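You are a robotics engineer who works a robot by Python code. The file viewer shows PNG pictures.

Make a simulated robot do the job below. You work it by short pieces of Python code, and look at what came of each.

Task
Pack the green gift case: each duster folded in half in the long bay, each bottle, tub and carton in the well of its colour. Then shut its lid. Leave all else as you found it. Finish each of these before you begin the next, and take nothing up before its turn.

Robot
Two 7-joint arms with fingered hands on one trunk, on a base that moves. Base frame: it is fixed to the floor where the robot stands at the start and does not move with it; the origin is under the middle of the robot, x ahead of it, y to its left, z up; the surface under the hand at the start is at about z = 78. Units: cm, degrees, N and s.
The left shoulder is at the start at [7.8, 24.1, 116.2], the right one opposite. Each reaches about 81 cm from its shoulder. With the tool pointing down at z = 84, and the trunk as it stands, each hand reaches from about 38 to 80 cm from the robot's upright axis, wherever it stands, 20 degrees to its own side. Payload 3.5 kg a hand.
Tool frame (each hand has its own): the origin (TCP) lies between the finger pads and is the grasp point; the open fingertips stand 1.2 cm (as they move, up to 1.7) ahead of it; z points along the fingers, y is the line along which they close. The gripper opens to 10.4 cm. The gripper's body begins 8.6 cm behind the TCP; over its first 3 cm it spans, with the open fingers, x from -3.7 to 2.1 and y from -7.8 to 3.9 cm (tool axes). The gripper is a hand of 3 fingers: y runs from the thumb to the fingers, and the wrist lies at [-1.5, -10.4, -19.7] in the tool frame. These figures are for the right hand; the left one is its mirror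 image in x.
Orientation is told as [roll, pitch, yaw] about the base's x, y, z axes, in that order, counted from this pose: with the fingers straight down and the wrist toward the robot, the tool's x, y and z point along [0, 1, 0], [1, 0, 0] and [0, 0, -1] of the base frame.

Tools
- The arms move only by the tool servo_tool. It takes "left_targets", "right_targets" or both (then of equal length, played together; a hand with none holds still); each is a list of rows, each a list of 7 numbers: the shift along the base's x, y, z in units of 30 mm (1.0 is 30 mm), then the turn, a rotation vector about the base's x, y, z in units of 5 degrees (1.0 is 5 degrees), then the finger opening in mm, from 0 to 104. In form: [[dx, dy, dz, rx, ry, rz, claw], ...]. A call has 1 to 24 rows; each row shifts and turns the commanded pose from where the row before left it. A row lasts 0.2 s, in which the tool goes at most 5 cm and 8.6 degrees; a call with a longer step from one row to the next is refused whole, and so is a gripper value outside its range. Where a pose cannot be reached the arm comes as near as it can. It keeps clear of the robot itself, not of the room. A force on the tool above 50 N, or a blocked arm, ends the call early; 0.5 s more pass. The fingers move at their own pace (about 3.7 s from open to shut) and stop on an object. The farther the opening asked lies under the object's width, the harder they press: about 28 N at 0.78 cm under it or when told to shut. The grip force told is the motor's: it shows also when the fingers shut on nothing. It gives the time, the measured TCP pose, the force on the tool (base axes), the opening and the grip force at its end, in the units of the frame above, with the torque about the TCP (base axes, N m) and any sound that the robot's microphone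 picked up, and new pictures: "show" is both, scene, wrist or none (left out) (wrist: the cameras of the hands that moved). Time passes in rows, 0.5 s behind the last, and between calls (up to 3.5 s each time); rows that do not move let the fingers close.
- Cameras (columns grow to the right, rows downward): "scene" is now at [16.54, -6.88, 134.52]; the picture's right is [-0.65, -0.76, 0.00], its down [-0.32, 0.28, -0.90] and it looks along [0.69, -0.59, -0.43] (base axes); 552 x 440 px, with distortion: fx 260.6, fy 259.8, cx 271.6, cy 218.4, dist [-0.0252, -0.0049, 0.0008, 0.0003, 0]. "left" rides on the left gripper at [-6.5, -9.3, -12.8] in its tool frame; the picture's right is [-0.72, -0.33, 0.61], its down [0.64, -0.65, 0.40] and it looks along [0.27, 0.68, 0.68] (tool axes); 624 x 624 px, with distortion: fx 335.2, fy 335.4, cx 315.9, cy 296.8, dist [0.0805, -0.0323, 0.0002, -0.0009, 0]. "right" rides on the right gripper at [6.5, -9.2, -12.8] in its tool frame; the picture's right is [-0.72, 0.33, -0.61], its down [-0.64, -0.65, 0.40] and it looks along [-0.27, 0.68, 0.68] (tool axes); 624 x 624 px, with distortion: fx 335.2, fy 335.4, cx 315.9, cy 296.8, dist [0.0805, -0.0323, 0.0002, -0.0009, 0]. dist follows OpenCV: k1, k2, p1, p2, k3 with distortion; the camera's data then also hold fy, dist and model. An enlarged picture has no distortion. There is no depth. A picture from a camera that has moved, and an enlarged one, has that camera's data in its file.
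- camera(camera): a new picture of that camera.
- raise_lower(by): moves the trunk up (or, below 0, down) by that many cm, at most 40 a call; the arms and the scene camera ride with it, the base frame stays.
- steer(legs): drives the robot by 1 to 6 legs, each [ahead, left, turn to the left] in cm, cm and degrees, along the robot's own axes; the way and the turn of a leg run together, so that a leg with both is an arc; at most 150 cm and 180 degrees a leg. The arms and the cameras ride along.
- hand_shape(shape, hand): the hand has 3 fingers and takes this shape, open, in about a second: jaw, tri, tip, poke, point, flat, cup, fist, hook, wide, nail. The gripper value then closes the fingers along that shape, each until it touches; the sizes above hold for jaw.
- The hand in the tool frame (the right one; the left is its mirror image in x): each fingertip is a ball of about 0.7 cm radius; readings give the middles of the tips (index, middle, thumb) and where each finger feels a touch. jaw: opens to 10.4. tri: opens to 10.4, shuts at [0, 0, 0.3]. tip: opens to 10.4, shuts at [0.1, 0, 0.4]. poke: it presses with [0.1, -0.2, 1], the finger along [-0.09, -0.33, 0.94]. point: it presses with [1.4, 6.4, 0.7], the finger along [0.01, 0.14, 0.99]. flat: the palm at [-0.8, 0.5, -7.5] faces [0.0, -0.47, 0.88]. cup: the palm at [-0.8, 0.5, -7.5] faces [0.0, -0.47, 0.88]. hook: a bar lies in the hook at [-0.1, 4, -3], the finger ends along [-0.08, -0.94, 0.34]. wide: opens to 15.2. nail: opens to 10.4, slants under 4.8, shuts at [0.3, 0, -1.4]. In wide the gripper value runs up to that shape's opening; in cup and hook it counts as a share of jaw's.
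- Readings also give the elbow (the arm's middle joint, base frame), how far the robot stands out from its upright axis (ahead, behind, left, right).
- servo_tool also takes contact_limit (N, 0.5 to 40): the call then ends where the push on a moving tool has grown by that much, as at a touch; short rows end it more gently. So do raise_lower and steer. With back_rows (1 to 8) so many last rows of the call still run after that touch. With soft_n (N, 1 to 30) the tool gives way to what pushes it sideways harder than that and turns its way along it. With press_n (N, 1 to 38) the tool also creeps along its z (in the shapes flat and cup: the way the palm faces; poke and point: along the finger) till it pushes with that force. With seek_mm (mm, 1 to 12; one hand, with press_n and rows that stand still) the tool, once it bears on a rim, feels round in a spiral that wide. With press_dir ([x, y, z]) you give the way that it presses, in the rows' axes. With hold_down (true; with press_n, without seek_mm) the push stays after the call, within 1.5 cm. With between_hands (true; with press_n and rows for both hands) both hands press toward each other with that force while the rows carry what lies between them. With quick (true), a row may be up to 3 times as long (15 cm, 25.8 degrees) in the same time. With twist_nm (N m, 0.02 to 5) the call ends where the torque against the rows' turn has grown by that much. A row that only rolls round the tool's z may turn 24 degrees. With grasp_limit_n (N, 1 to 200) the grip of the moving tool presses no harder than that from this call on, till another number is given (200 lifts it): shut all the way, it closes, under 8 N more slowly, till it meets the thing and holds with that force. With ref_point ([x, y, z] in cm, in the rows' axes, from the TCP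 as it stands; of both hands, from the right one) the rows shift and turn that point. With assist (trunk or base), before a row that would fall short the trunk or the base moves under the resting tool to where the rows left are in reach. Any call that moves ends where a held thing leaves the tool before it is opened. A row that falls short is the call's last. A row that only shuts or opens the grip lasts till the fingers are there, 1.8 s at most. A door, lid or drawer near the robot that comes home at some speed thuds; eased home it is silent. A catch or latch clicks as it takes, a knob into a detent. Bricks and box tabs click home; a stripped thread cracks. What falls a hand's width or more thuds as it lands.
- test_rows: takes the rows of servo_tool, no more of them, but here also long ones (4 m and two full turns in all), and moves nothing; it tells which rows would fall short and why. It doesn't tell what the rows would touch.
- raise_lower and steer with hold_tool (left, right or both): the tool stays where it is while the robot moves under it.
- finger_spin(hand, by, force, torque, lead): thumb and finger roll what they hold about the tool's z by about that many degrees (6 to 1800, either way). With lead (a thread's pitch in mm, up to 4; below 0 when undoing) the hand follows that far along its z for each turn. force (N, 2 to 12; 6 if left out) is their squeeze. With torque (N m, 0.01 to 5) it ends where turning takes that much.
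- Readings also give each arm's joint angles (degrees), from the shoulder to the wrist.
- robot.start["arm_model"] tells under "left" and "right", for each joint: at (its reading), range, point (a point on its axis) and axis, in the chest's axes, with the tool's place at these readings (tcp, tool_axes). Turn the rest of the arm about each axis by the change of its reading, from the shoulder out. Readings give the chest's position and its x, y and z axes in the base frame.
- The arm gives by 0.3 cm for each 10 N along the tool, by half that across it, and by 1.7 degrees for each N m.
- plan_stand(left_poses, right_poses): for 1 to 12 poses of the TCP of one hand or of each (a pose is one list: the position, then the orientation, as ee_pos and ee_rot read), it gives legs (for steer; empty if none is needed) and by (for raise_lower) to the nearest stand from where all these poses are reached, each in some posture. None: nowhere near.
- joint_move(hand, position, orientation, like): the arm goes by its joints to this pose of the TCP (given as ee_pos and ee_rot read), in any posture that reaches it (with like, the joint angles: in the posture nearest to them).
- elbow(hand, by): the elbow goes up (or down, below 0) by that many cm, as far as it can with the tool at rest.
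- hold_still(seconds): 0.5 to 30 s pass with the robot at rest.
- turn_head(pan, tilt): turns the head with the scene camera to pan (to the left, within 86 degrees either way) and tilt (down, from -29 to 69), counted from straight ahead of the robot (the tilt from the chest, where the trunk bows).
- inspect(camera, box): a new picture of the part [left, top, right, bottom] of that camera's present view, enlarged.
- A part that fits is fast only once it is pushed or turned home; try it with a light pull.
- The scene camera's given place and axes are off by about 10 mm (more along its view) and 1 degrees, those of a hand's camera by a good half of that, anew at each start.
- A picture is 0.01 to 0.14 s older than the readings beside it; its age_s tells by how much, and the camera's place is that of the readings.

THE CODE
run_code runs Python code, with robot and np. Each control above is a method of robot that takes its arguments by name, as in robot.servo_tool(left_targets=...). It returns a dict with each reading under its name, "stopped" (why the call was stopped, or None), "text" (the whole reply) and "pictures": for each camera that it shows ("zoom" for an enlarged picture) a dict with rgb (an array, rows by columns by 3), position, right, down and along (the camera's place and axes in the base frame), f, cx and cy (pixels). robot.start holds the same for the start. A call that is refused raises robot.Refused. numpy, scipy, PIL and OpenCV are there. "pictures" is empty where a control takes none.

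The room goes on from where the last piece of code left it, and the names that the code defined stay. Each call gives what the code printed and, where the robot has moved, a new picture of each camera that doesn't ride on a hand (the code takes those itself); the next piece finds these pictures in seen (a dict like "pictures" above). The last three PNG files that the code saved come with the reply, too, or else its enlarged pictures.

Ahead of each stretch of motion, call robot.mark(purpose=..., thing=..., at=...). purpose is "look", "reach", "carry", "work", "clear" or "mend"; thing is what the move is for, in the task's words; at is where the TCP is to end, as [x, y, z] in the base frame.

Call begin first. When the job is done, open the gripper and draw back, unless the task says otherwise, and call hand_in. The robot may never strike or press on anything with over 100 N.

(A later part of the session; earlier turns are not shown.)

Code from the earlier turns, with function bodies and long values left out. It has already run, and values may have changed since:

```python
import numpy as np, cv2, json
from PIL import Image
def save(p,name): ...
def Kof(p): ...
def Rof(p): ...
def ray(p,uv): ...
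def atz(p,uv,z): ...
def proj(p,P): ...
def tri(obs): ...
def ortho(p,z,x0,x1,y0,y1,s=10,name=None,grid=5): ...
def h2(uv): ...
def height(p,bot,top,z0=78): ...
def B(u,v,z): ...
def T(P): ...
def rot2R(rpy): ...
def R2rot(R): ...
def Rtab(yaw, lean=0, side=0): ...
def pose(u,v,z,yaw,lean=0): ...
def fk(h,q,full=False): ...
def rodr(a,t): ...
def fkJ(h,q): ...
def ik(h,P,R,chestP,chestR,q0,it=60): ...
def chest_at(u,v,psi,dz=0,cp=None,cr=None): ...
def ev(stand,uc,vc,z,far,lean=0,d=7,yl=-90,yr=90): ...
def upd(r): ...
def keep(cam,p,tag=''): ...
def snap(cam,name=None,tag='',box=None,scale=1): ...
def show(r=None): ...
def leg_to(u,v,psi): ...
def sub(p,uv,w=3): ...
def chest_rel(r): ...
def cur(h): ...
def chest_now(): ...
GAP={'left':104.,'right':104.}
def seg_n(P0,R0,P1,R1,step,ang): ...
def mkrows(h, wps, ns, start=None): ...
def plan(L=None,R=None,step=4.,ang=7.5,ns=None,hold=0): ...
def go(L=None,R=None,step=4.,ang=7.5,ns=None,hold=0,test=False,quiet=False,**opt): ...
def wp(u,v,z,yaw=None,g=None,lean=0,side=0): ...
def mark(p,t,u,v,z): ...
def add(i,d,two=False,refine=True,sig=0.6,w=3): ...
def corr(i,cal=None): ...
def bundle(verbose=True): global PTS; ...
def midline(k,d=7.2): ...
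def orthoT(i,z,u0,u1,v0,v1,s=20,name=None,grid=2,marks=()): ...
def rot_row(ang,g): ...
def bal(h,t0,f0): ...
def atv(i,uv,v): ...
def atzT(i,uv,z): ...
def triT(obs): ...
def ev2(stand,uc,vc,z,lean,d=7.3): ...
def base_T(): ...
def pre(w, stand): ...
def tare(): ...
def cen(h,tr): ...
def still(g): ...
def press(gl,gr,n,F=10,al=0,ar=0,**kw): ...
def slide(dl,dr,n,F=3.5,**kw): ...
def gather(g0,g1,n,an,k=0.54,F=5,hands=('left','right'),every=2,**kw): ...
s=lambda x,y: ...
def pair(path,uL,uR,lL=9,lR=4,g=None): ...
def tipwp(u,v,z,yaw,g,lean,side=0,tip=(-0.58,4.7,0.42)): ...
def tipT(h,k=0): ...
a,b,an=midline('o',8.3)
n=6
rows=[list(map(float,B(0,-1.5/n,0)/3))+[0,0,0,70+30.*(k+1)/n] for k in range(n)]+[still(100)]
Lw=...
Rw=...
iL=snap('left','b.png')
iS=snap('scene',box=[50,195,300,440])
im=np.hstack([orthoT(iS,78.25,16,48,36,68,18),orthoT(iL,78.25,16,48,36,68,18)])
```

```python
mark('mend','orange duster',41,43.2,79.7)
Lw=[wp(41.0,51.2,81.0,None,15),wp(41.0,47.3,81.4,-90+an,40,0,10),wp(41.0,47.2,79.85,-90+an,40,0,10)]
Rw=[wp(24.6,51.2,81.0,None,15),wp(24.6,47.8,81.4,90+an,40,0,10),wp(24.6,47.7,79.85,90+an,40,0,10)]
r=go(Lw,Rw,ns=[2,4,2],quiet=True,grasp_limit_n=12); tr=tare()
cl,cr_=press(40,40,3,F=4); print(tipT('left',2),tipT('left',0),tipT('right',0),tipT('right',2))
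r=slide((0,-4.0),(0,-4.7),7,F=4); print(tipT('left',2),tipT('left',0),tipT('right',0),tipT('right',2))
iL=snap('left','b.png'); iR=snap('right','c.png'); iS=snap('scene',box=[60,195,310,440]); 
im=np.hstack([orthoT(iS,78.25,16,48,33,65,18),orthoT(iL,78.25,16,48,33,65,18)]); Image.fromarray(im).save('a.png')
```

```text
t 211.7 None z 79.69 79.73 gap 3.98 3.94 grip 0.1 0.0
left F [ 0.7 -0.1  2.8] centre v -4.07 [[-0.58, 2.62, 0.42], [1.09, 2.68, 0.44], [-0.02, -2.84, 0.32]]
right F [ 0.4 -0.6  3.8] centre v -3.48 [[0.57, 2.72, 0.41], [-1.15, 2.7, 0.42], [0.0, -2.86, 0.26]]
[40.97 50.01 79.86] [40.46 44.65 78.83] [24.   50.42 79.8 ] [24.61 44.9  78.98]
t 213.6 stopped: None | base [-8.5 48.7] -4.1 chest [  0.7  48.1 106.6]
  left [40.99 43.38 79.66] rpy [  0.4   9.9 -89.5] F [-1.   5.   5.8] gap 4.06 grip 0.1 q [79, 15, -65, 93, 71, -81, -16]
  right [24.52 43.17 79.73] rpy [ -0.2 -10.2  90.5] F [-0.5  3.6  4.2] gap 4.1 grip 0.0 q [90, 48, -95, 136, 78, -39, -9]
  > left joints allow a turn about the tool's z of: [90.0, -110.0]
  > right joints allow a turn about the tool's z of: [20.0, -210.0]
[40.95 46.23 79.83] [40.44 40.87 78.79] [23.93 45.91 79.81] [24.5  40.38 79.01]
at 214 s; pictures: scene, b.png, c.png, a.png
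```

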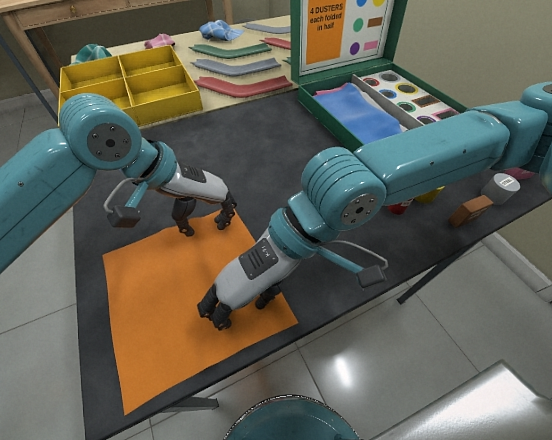

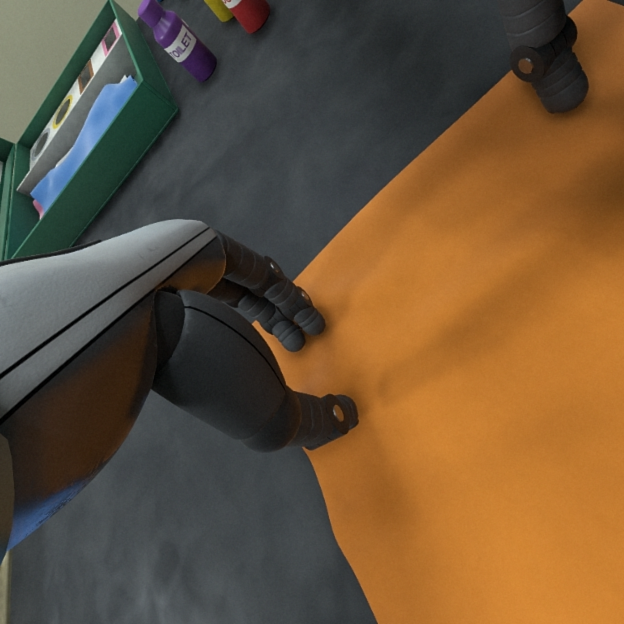

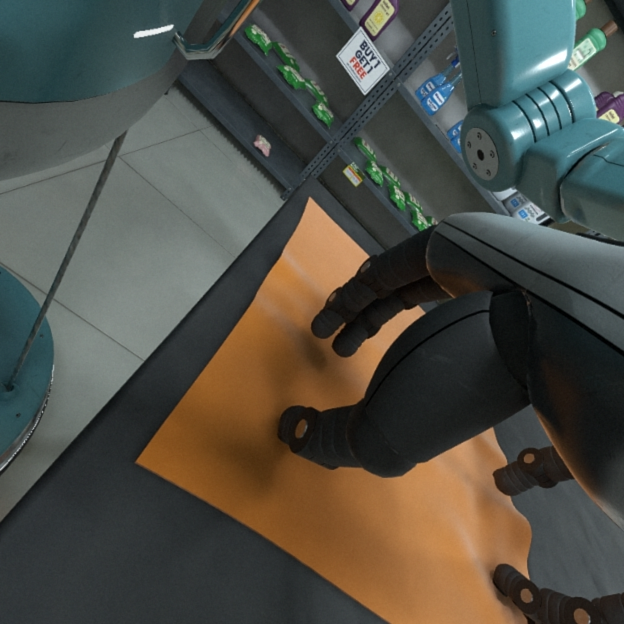

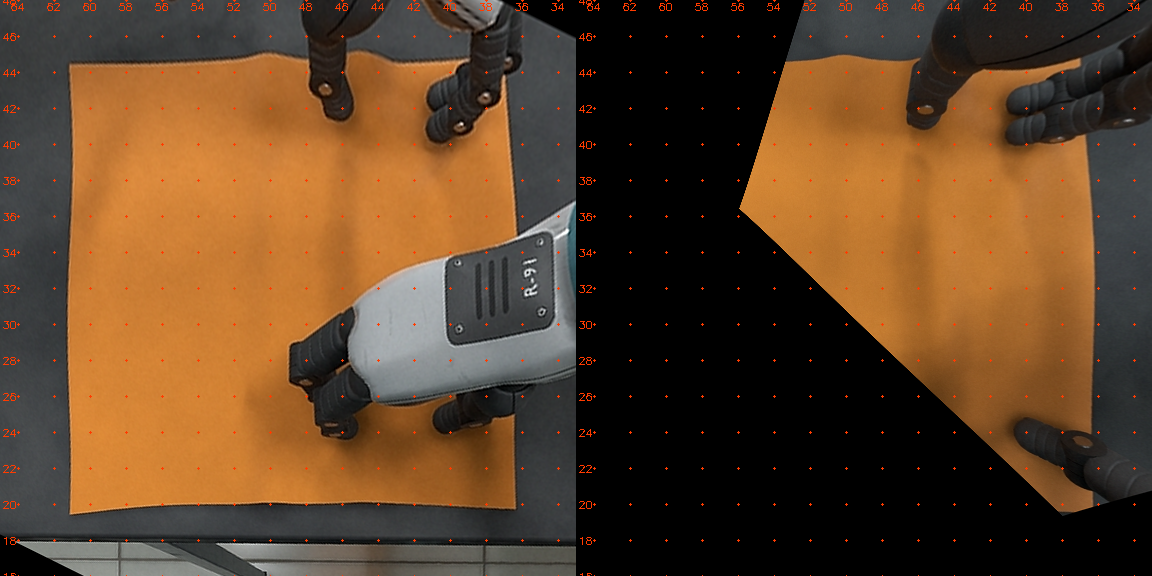

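```python
mark('reach','orange duster',40,48.9,79.3)
Lw=[wp(40.9,43.6,81.0,None,40),wp(40.0,48.85,81.2,-90+an,50,0,-1.5),wp(40.0,48.85,79.42,-90+an,50,0,-1.5)]
Rw=[wp(24.5,43.4,81.0,None,40),wp(24.4,48.7,81.2,90+an,50,0,-0.5),wp(24.4,48.7,79.4,90+an,50,0,-0.5)]
r=go(Lw,Rw,ns=[2,4,3],quiet=True,grasp_limit_n=10); tr=tare()
cl,cr_=press(50,50,3,F=5); print(tipT('left',2),tipT('left',0),tipT('right',0),tipT('right',2))
mark('work','orange duster',40,46.5,79.3)
r=gather(50,35,3,an,k=0.54,F=5,every=1); print(tipT('left',2),tipT('left',0),tipT('right',0),tipT('right',2))
iL=snap('left','b.png'); iR=snap('right','c.png'); iS=snap('scene',box=[60,195,310,440]); 
im=np.hstack([orthoT(iS,78.25,16,48,33,65,18),orthoT(iL,78.25,16,48,33,65,18)]); Image.fromarray(im).save('a.png')
```

```text
t 217.0 None z 79.28 79.25 gap 4.99 5.07 grip 0.1 0.0
left F [-0.8  0.4  6.3] centre v 2.9 [[-0.58, 3.2, 0.41], [1.09, 3.15, 0.43], [0.0, -3.32, 0.33]]
right F [-0.1  0.1  2.4] centre v 1.57 [[0.62, 3.31, 0.3], [-1.01, 3.2, 0.42], [0.06, -3.23, 0.26]]
[39.95 51.98 78.89] [39.43 45.46 78.93] [23.82 51.88 78.92] [24.44 45.35 79.02]
t 218.3 stopped: stopped in row 4 (right hand): the held thing left the tool; the commanded pose is now the measured one | base [-8.5 48.7] -4.1 chest [  0.7  48.1 106.6]
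  left [40.03 48.31 79.15] rpy [ -0.1  -1.3 -89.5] F [-0.3  0.1  0.3] gap 2.89 grip 7.0 q [69, 29, -57, 105, 76, -74, -23]
  right [24.44 48.16 79.27] rpy [-0.   0.3 90.4] F [-0.3 -0.   3.6] gap 3.78 grip 0.0 q [94, 29, -94, 130, 70, -53, 9]
  > left joints allow a turn about the tool's z of: [160.0, -80.0]
  > right joints allow a turn about the tool's z of: [20.0, -200.0]
  > stopped in row 4 (right hand): the held thing left the tool; the commanded pose is now the measured one
left F [-0.4  0.6 -0.6] centre v 9.95 [[-0.63, 1.93, 0.38], [1.14, 2.12, 0.29], [-0.13, -1.6, 0.25]]
right F [-0.3  0.1  1.5] centre v -7.06 [[0.63, 2.6, 0.44], [-1.01, 2.76, 0.41], [-0.13, -2.74, 0.31]]
[39.89 49.9  78.86] [39.42 46.36 78.81] [23.79 50.75 78.82] [24.59 45.42 78.97]
at 218 s; pictures: scene, b.png, c.png, a.png
```

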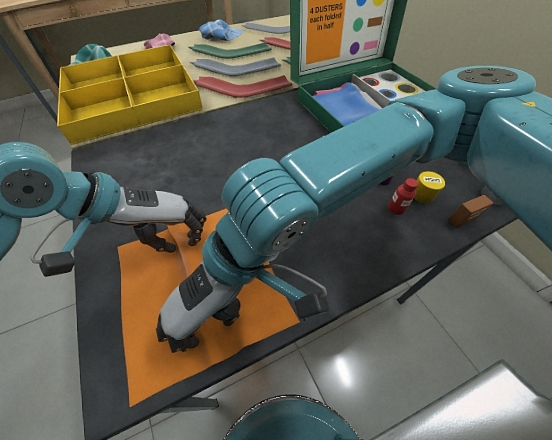

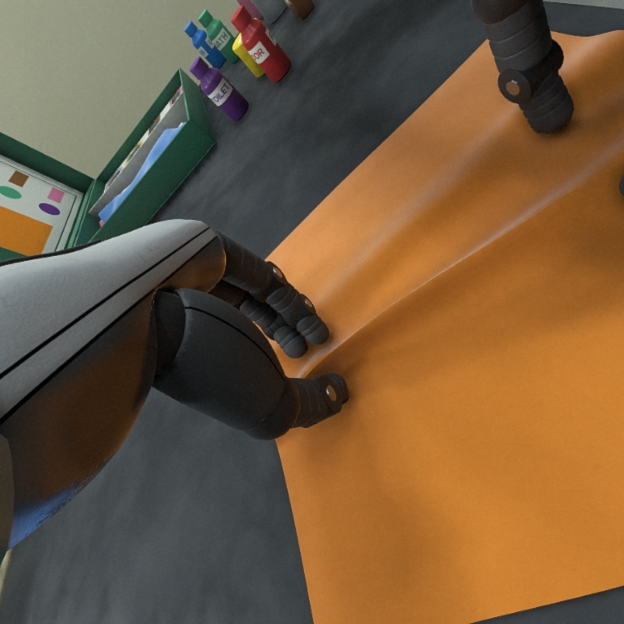

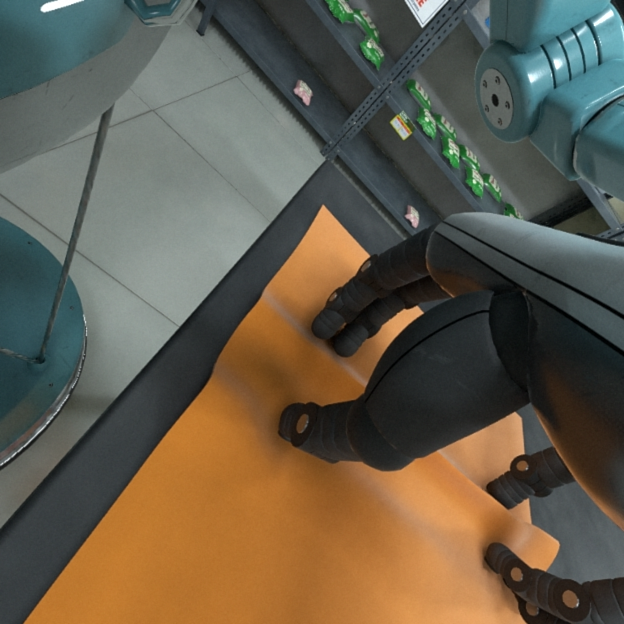

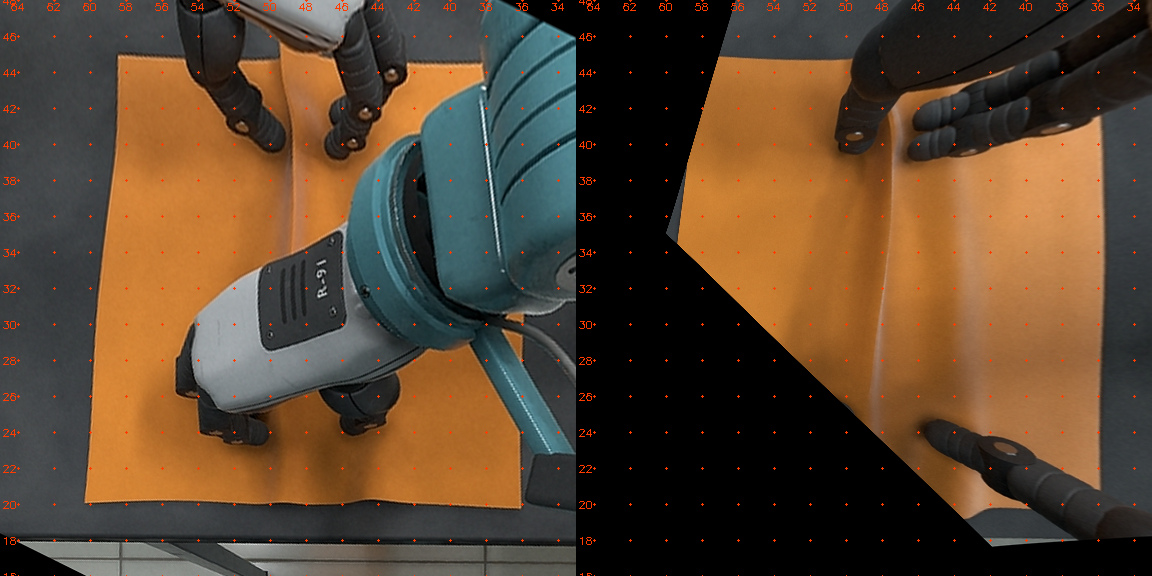

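```python
GAP.update(left=40.,right=40.)
Lw=[wp(40.0,48.3,80.0,-90+an,38,0,0),wp(40.0,48.1,80.0,-90+an,38,0,2.5),wp(40.0,48.1,79.45,-90+an,38,0,2.5)]
Rw=[wp(24.4,48.2,79.7,90+an,40,0,1),wp(24.4,48.4,79.7,90+an,40,0,2),wp(24.4,48.4,79.42,90+an,40,0,2)]
r=go(Lw,Rw,ns=[2,1,1],quiet=True); tr=tare()
cl,cr_=press(38,40,3,F=4); print(tipT('left',2),tipT('left',0),tipT('right',0),tipT('right',2))
r=slide((0,1.5),(0,1.9),4,F=4); print(tipT('left',2),tipT('left',0),tipT('right',0),tipT('right',2))
iL=snap('left','b.png'); iR=snap('right','c.png'); iS=snap('scene',box=[60,195,310,440]); 
im=np.hstack([orthoT(iS,78.25,16,48,33,65,18),orthoT(iL,78.25,16,48,33,65,18)]); Image.fromarray(im).save('a.png')
```

```text
t 220.7 None z 79.3 79.29 gap 3.86 4.13 grip 0.1 0.0
left F [0.6 1.  4.1] centre v -2.88 [[-0.61, 2.49, 0.43], [1.03, 2.54, 0.45], [0.0, -2.7, 0.28]]
right F [ 0.3 -0.9  1.1] centre v 4.02 [[0.57, 2.69, 0.49], [-1.01, 2.76, 0.41], [-0.01, -2.79, 0.18]]
[40.   50.72 79.13] [39.43 45.54 78.77] [23.82 51.14 78.87] [24.44 45.66 79.03]
t 222.0 stopped: None | base [-8.5 48.7] -4.1 chest [  0.7  48.  106.6]
  left [40.   49.39 79.36] rpy [  0.2   2.1 -89.5] F [ 0.1 -3.3  3.3] gap 3.86 grip 0.1 q [70, 29, -58, 106, 76, -76, -22]
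  right [24.35 50.25 79.38] rpy [-0.  -1.8 90.4] F [-0.2 -2.1  3.7] gap 3.9 grip 0.0 q [92, 26, -94, 129, 68, -52, 11]
  > left joints allow a turn about the tool's z of: [160.0, -70.0]
  > right joints allow a turn about the tool's z of: [10.0, -120.0]
[39.98 52.1  79.18] [39.41 46.75 78.9 ] [23.76 52.95 78.97] [24.32 47.48 79.04]
at 223 s; pictures: scene, b.png, c.png, a.png
```

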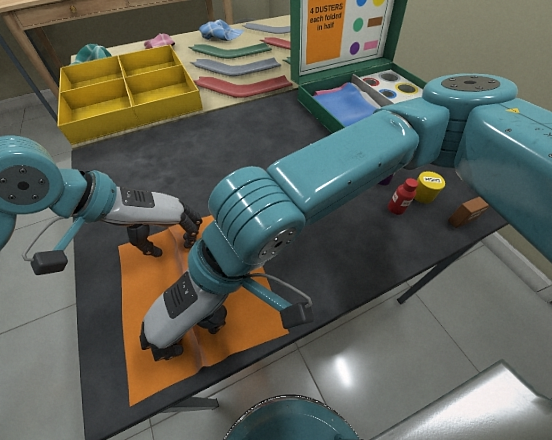

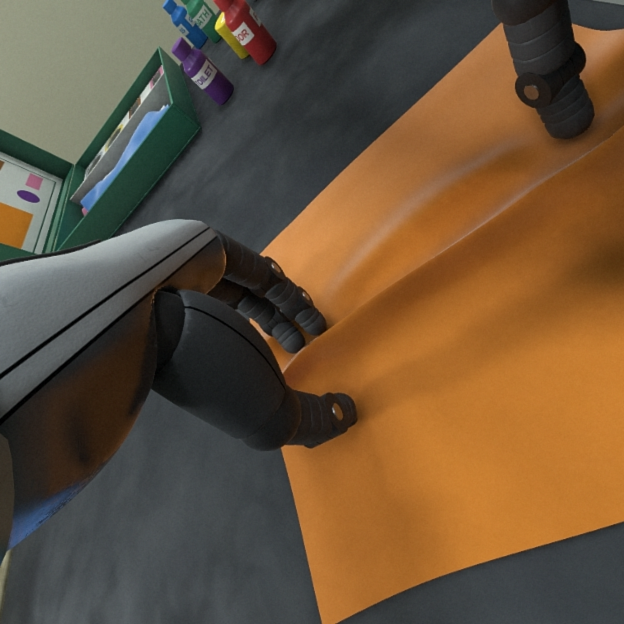

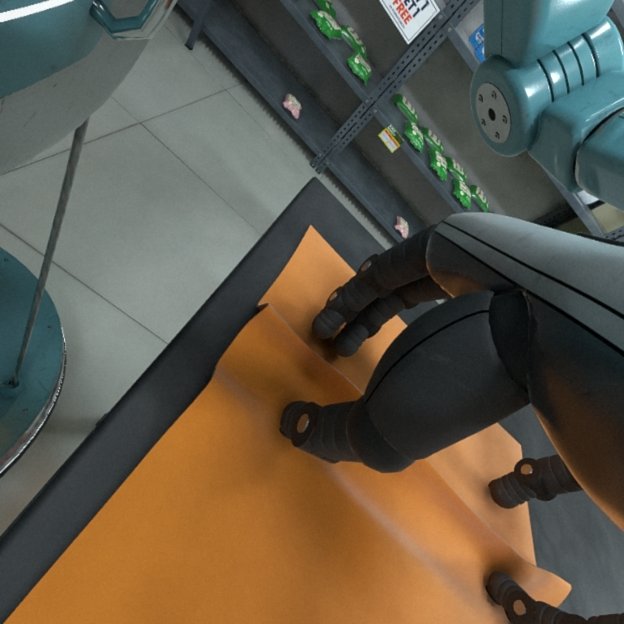

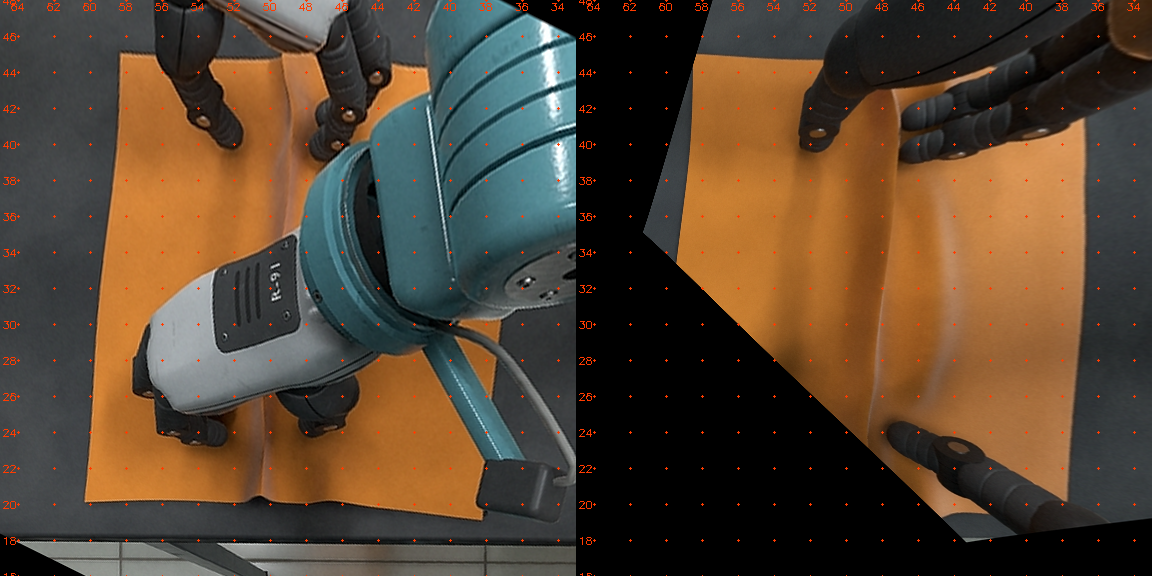

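```python
r=slide((0,1.1),(0,2.2),4,F=4); print(tipT('left',2),tipT('left',0),tipT('right',0),tipT('right',2))
iL=snap('left','b.png'); iR=snap('right','c.png'); iS=snap('scene',box=[60,195,310,440]); 
im=np.hstack([orthoT(iS,78.25,16,48,33,65,18),orthoT(iL,78.25,16,48,33,65,18)]); Image.fromarray(im).save('a.png')
```

```text
t 223.9 stopped: None | base [-8.5 48.7] -4.1 chest [  0.7  48.  106.6]
  left [39.95 50.48 79.37] rpy [  0.    2.  -89.5] F [-0.1 -3.7  4.2] gap 4.06 grip 0.0 q [70, 31, -57, 106, 77, -76, -23]
  right [24.38 52.46 79.37] rpy [ 0.  -1.8 90.3] F [-0.3 -2.8  5.3] gap 4.02 grip 0.1 q [92, 21, -93, 126, 67, -53, 13]
  > left joints allow a turn about the tool's z of: [160.0, -60.0]
  > right joints allow a turn about the tool's z of: [10.0, -100.0]
[39.93 53.19 79.18] [39.39 47.47 78.8 ] [23.8  55.16 78.96] [24.42 49.47 79.05]
at 225 s; pictures: scene, b.png, c.png, a.png
```

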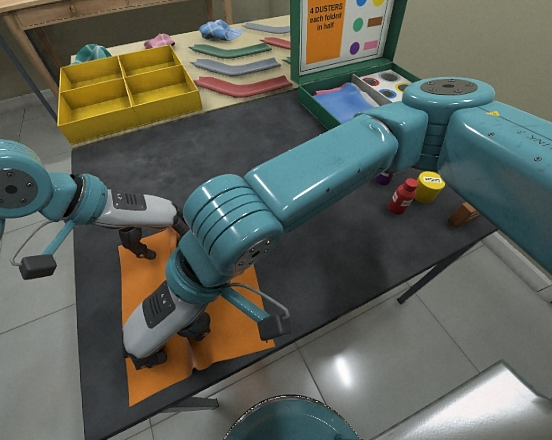

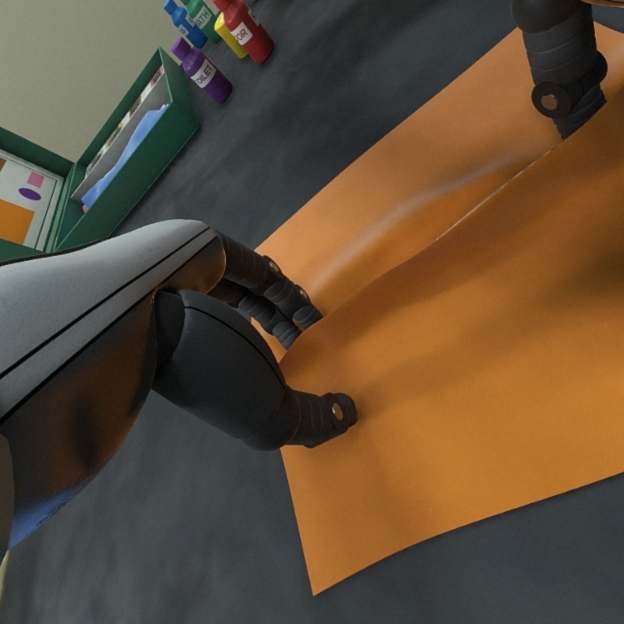

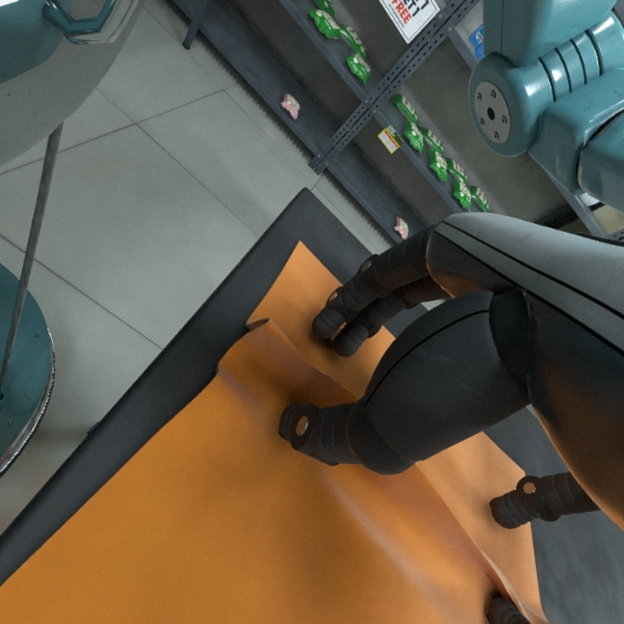

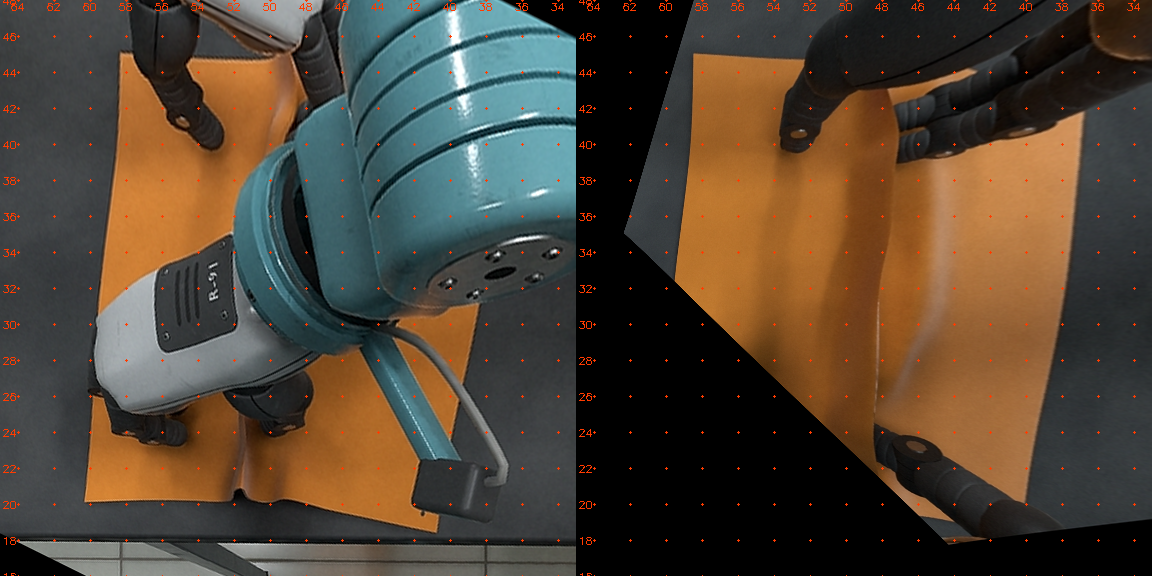

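```python
Lw=[wp(39.95,50.3,80.1,None,40),wp(39.95,48.4,80.1,-90+an,40,0,2.5),wp(39.95,48.4,79.42,-90+an,40,0,2.5)]
Rw=[wp(24.4,52.3,80.1,None,40),wp(24.4,50.6,80.1,90+an,40,0,2.5),wp(24.4,50.6,79.42,90+an,40,0,2.5)]
r=go(Lw,Rw,ns=[1,2,1],quiet=True); tr=tare()
cl,cr_=press(40,40,3,F=4); print(tipT('left',2),tipT('left',0),tipT('right',0),tipT('right',2))
r=slide((0,2.5),(0,2.6),6,F=4); print(tipT('left',2),tipT('left',0),tipT('right',0),tipT('right',2))
iL=snap('left','b.png'); iR=snap('right','c.png'); iS=snap('scene',box=[60,195,310,440]); 
im=np.hstack([orthoT(iS,78.25,16,48,33,65,18),orthoT(iL,78.25,16,48,33,65,18)]); Image.fromarray(im).save('a.png')
```

```text
t 226.7 None z 79.34 79.35 gap 4.06 4.06 grip 0.1 0.0
left F [-1.2  0.1 -0.1] centre v 23.43 [[-0.61, 2.74, 0.35], [1.08, 2.72, 0.38], [0.01, -2.74, 0.22]]
right F [-0.1  1.1  0.8] centre v -10.69 [[0.57, 2.69, 0.49], [-1.01, 2.76, 0.41], [0.02, -2.82, 0.26]]
[39.91 51.29 79.25] [39.34 45.82 78.86] [23.78 53.41 78.96] [24.37 47.9  78.98]
t 228.4 stopped: None | base [-8.5 48.7] -4.1 chest [  0.7  48.  106.6]
  left [40.03 50.94 79.33] rpy [  0.1   2.9 -89.6] F [-0.8 -2.6  2.9] gap 4.1 grip 0.0 q [70, 31, -57, 106, 77, -77, -23]
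  right [24.36 53.24 79.38] rpy [ 0.  -2.7 90.4] F [-0.6  0.1  0.8] gap 3.86 grip 0.0 q [91, 20, -93, 126, 66, -53, 13]
  > left joints allow a turn about the tool's z of: [160.0, -60.0]
  > right joints allow a turn about the tool's z of: [10.0, -100.0]
[40.02 53.68 79.25] [39.43 48.53 78.94] [23.77 55.95 79.02] [24.36 50.76 78.88]
at 229 s; pictures: scene, b.png, c.png, a.png
```

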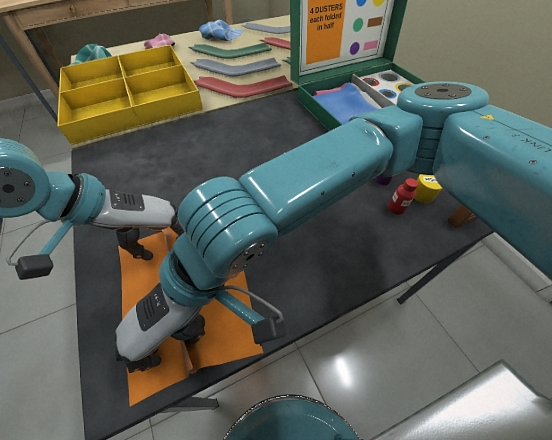

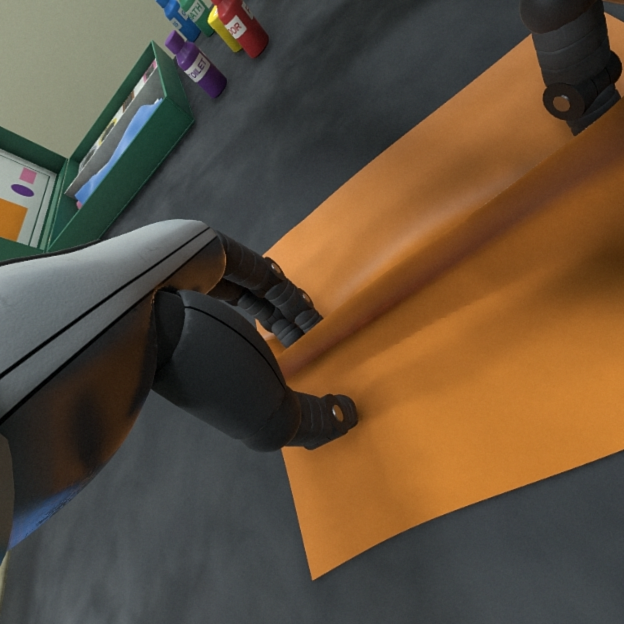

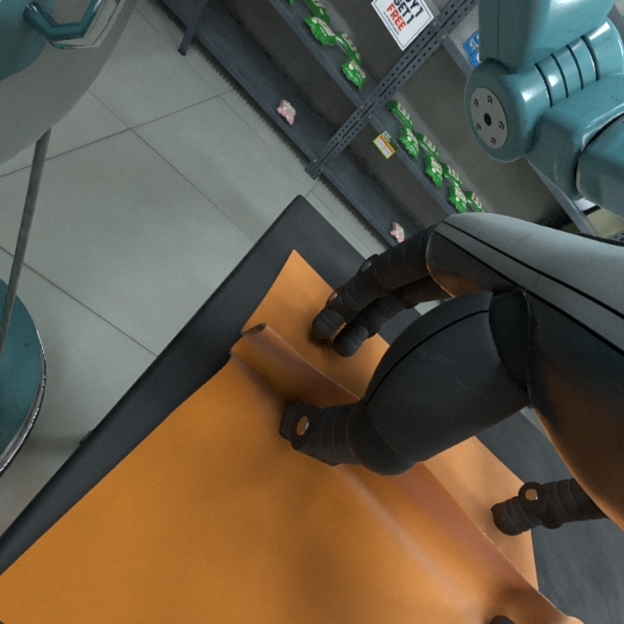

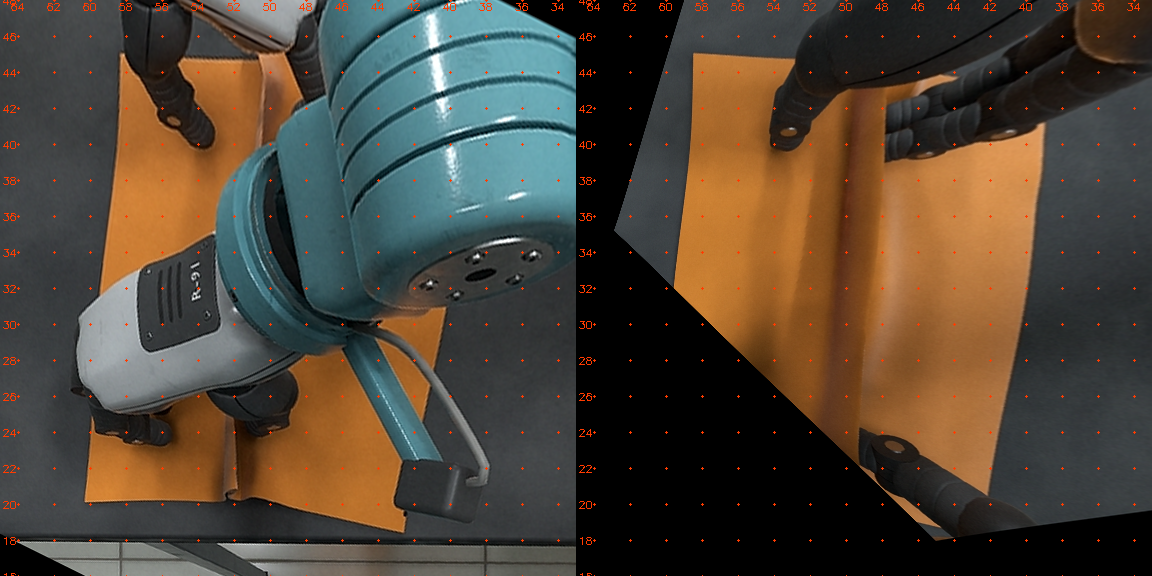

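```python
r=go([wp(40.0,50.8,79.7,-90+an,40,0,1.5),wp(40.0,49.75,79.48,-90+an,40,0,-0.5)],[wp(24.4,53.1,79.7,90+an,40,0,1.5),wp(24.4,51.85,79.46,90+an,40,0,0.3)],ns=[1,2],quiet=True,grasp_limit_n=15)
n=8; kw={}
for h,w in (('left',wp(40.0,47.8,79.44,-90+an,0,0,-0.5)),('right',wp(24.4,49.85,79.42,90+an,0,0,0.3))):
    rows,_=mkrows(h,[w],[n]); kw[h+'_targets']=[row[:6]+[float(40*(1-(k+1)/n))] for k,row in enumerate(rows)]+[still(0)]*2
r=upd(robot.servo_tool(**kw)); GAP.update(left=0.,right=0.); show(); print(r['left_fingertips'],r['right_fingertips'])
iL=snap('left'); iR=snap('right','c.png'); iS=snap('scene',box=[60,195,310,440]); snap('right','b.png',box=[420,440,604,624],scale=1.1)
im=np.hstack([orthoT(iS,78.25,16,48,33,65,18),orthoT(iL,78.25,16,48,33,65,18)]); Image.fromarray(im).save('a.png')
```

```text
t 232.5 stopped: None | base [-8.5 48.7] -4.1 chest [  0.7  48.1 106.6]
  left [40.04 47.75 79.48] rpy [ -0.1  -0.4 -89.7] F [-0.9 -0.1  0.7] gap 0.0 grip 14.8 q [70, 27, -57, 104, 76, -75, -22]
  right [24.41 49.93 79.49] rpy [ 0.1 -0.1 90.4] F [-0.   1.4  1.8] gap 0.0 grip 15.0 q [92, 26, -93, 129, 69, -54, 11]
  > left joints allow a turn about the tool's z of: [160.0, -60.0]
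  > right joints allow a turn about the tool's z of: [10.0, -100.0]
[[-0.51, 0.29, 0.38], [1.08, 0.21, 0.49], [-0.02, -0.97, 0.43]] [[0.63, 0.12, 0.42], [-1.13, 0.25, 0.5], [-0.01, -1.28, 0.39]]
at 233 s; pictures: scene, c.png, b.png, a.png
```

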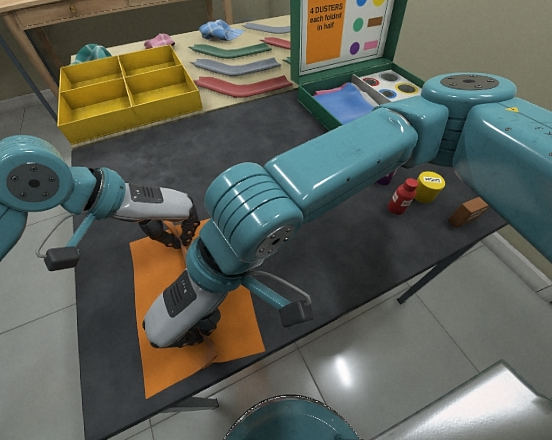

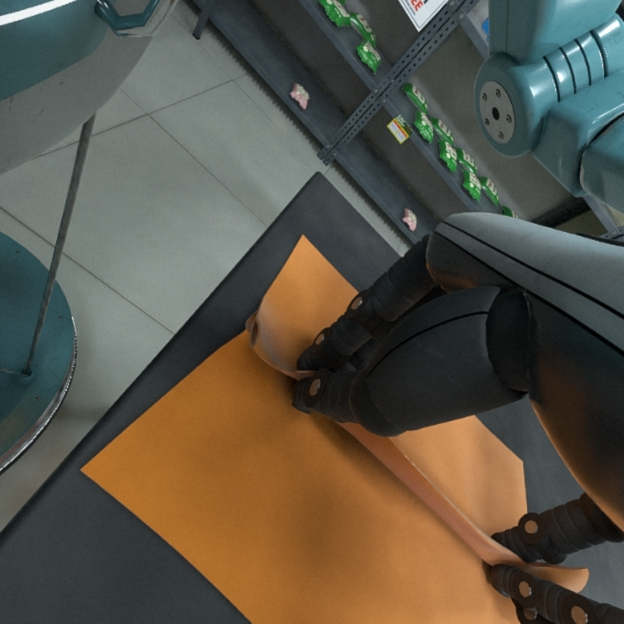

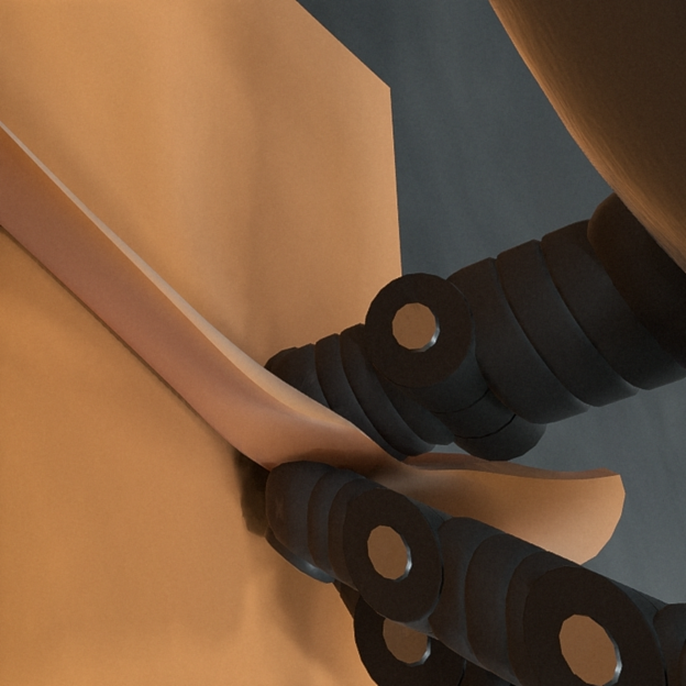

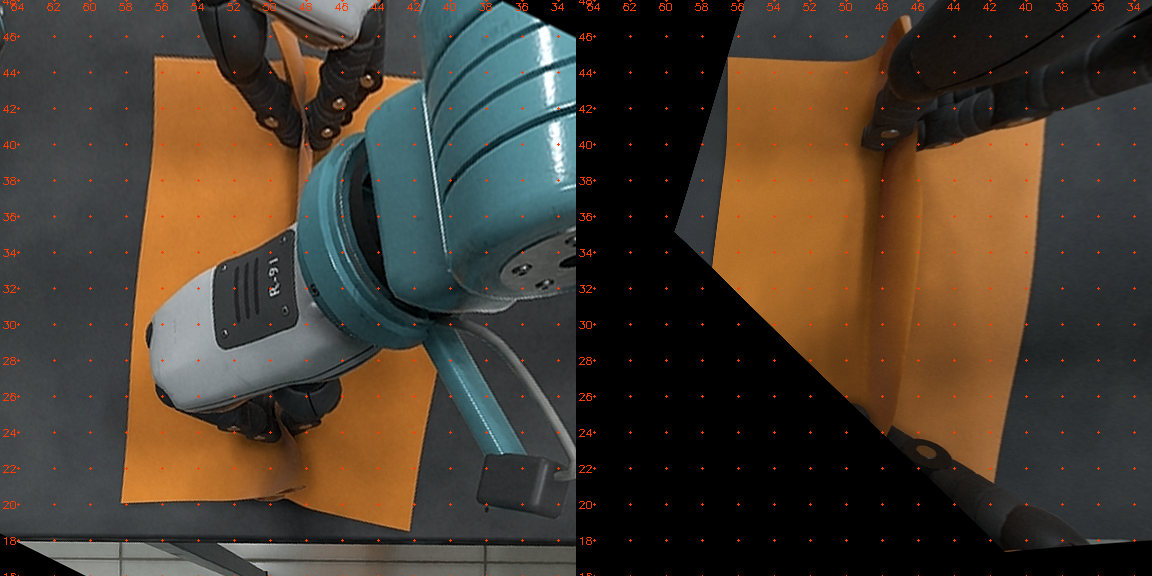

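```python
BAY=(-2.2,3,-7)
mark('carry','orange duster',65,-5,83)
Lw=[wp(40.1,47.9,82,-90,0,0),wp(40.3,48.6,87,-90,0,1),wp(43,49.8,90.5,-90,0,3),pre(wp(65.0,11.3,90.5,-90,0,10),BAY)]; Rw=[wp(24.45,49.8,82,90,0,0),wp(24.6,49.4,87,90,0,0),wp(27.3,50,90.5,90,0,1),pre(wp(49.3,11.3,90.5,90,0,4),BAY)]
rr=go(Lw,Rw,step=[1,1.6,2,2.6],test=True)
if 'every row' in rr['text']:
    r=go(Lw,Rw,step=[1,1.6,2,2.6])
    if not r['stopped']:
        r=upd(robot.steer(legs=[leg_to(*BAY)])); show(); keep('scene',r['pictures']['scene'])
    print(snap('right','c.png'),snap('left','b.png'),snap('scene','a.png',box=[30,120,260,300],scale=1.6))
```

```text
18 rows; every row is in reach
left fingertips at the last pose, as now bent (base frame): [[74.5, 37.9, 90.1], [75.5, 37.7, 90.2], [75.1, 39.1, 90.1]]
right fingertips at the last pose, as now bent (base frame): [[59.1, 42.7, 90.1], [60.7, 42.3, 90.0], [59.4, 41.3, 90.1]]
t 236.8 stopped: None | base [-8.5 48.7] -4.1 chest [  0.7  48.  106.6]
  left [58.16 60.42 90.49] rpy [ 10.1   0.  -87.1] F [-2.1 -0.8 -0.6] gap 0.0 grip 14.9 q [89, 28, -47, 67, 85, -85, -55]
  right [42.48 59.55 90.45] rpy [-4.  -0.1 93.2] F [1.1 0.6 0.3] gap 0.0 grip 15.1 q [104, 1, -80, 76, 98, -64, -26]
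  > left joints allow a turn about the tool's z of: [40.0, -90.0]
  > right joints allow a turn about the tool's z of: [120.0, -40.0]
t 239.7 stopped: None | base [-2.8  3.3] -7.6 chest [  6.8   2.  106.6]
  left [64.83 10.9  90.47] rpy [ 10.1   0.1 -90.5] F [-2.4 -0.7  0. ] gap 0.0 grip 14.9 q [89, 28, -47, 68, 85, -85, -54]
  right [49.13 10.97 90.4 ] rpy [-4.1  0.  89.7] F [1.1 0.3 0.6] gap 0.0 grip 15.2 q [104, 1, -80, 76, 98, -64, -26]
203 204 205
at 241 s; pictures: scene, c.png, b.png, a.png
```

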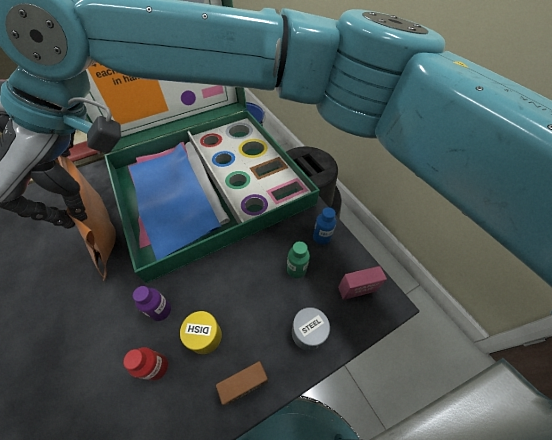

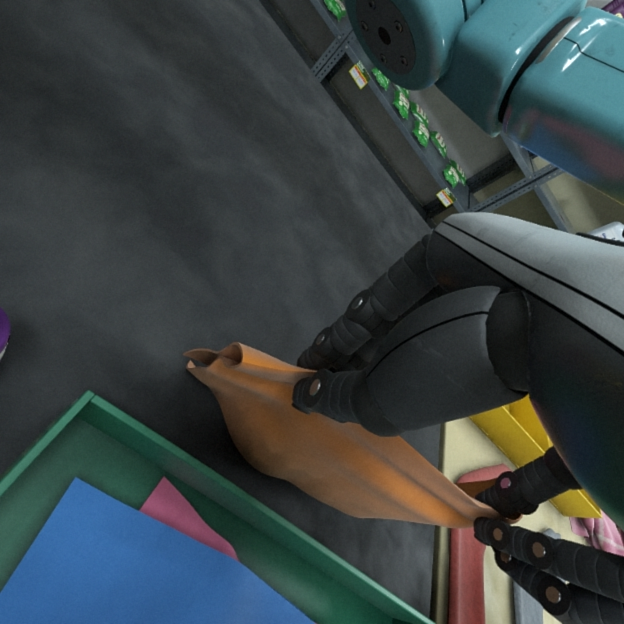

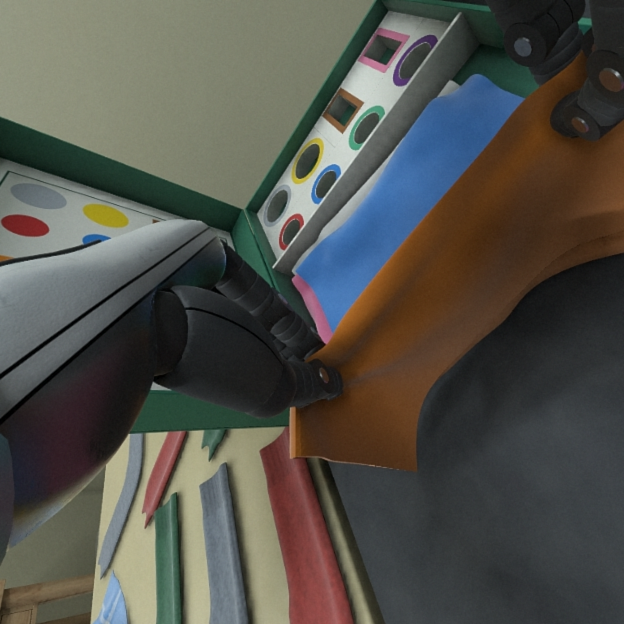

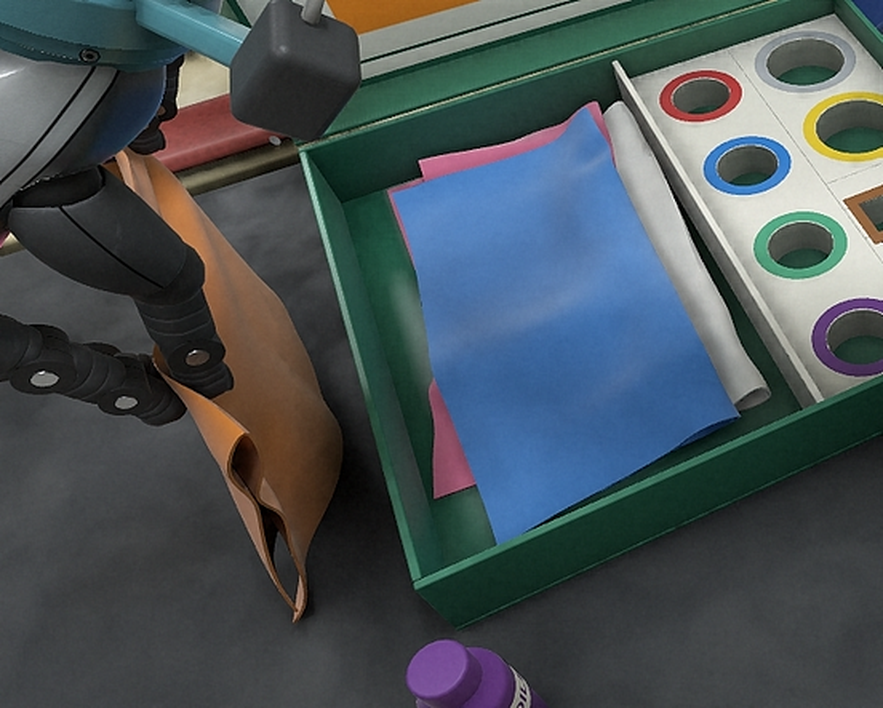

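```python
path=[(8.8,88.8,0),(5,87.8,0),(1.5,86.4,3),(-1.7,84.9,10),(-4.4,83.5,19)]
Lw=[wp(64.85,v,z,-90,None,11+s*0.15,s*0.8) for v,z,s in path]; Rw=[wp(49.3,v,z,90,None,4,s) for v,z,s in path]
rr=go(Lw,Rw,step=1.3,ang=3.5,test=True)
if 'every row' in rr['text']:
    r=go(Lw,Rw,step=1.3,ang=3.5)
    print(snap('right','c.png'),snap('left','b.png'),snap('scene','a.png',box=[90,120,270,290],scale=1.5))
```

```text
16 rows; every row is in reach
left fingertips at the last pose, as now bent (base frame): [[59.7, -25.4, 83.0], [60.8, -25.6, 83.2], [60.4, -24.3, 83.4]]
right fingertips at the last pose, as now bent (base frame): [[44.8, -19.9, 83.2], [46.3, -20.4, 83.1], [45.0, -21.2, 82.7]]
t 244.4 stopped: None | base [-2.8  3.2] -7.6 chest [  6.8   1.9 106.5]
  left [64.86 -4.36 83.43] rpy [ 14.   15.3 -89.9] F [-2.6  0.6 -0.4] gap 0.0 grip 14.9 q [93, 0, -61, 46, 67, -77, -49]
  right [49.33 -4.42 83.48] rpy [ -4.2 -18.9  90.1] F [1.  0.7 0.8] gap 0.0 grip 14.7 q [82, 32, -69, 92, 109, -56, -54]
  > left joints allow a turn about the tool's z of: [10.0, -90.0]
  > right joints allow a turn about the tool's z of: [190.0, -140.0]
206 207 208
at 245 s; pictures: scene, c.png, b.png, a.png
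```

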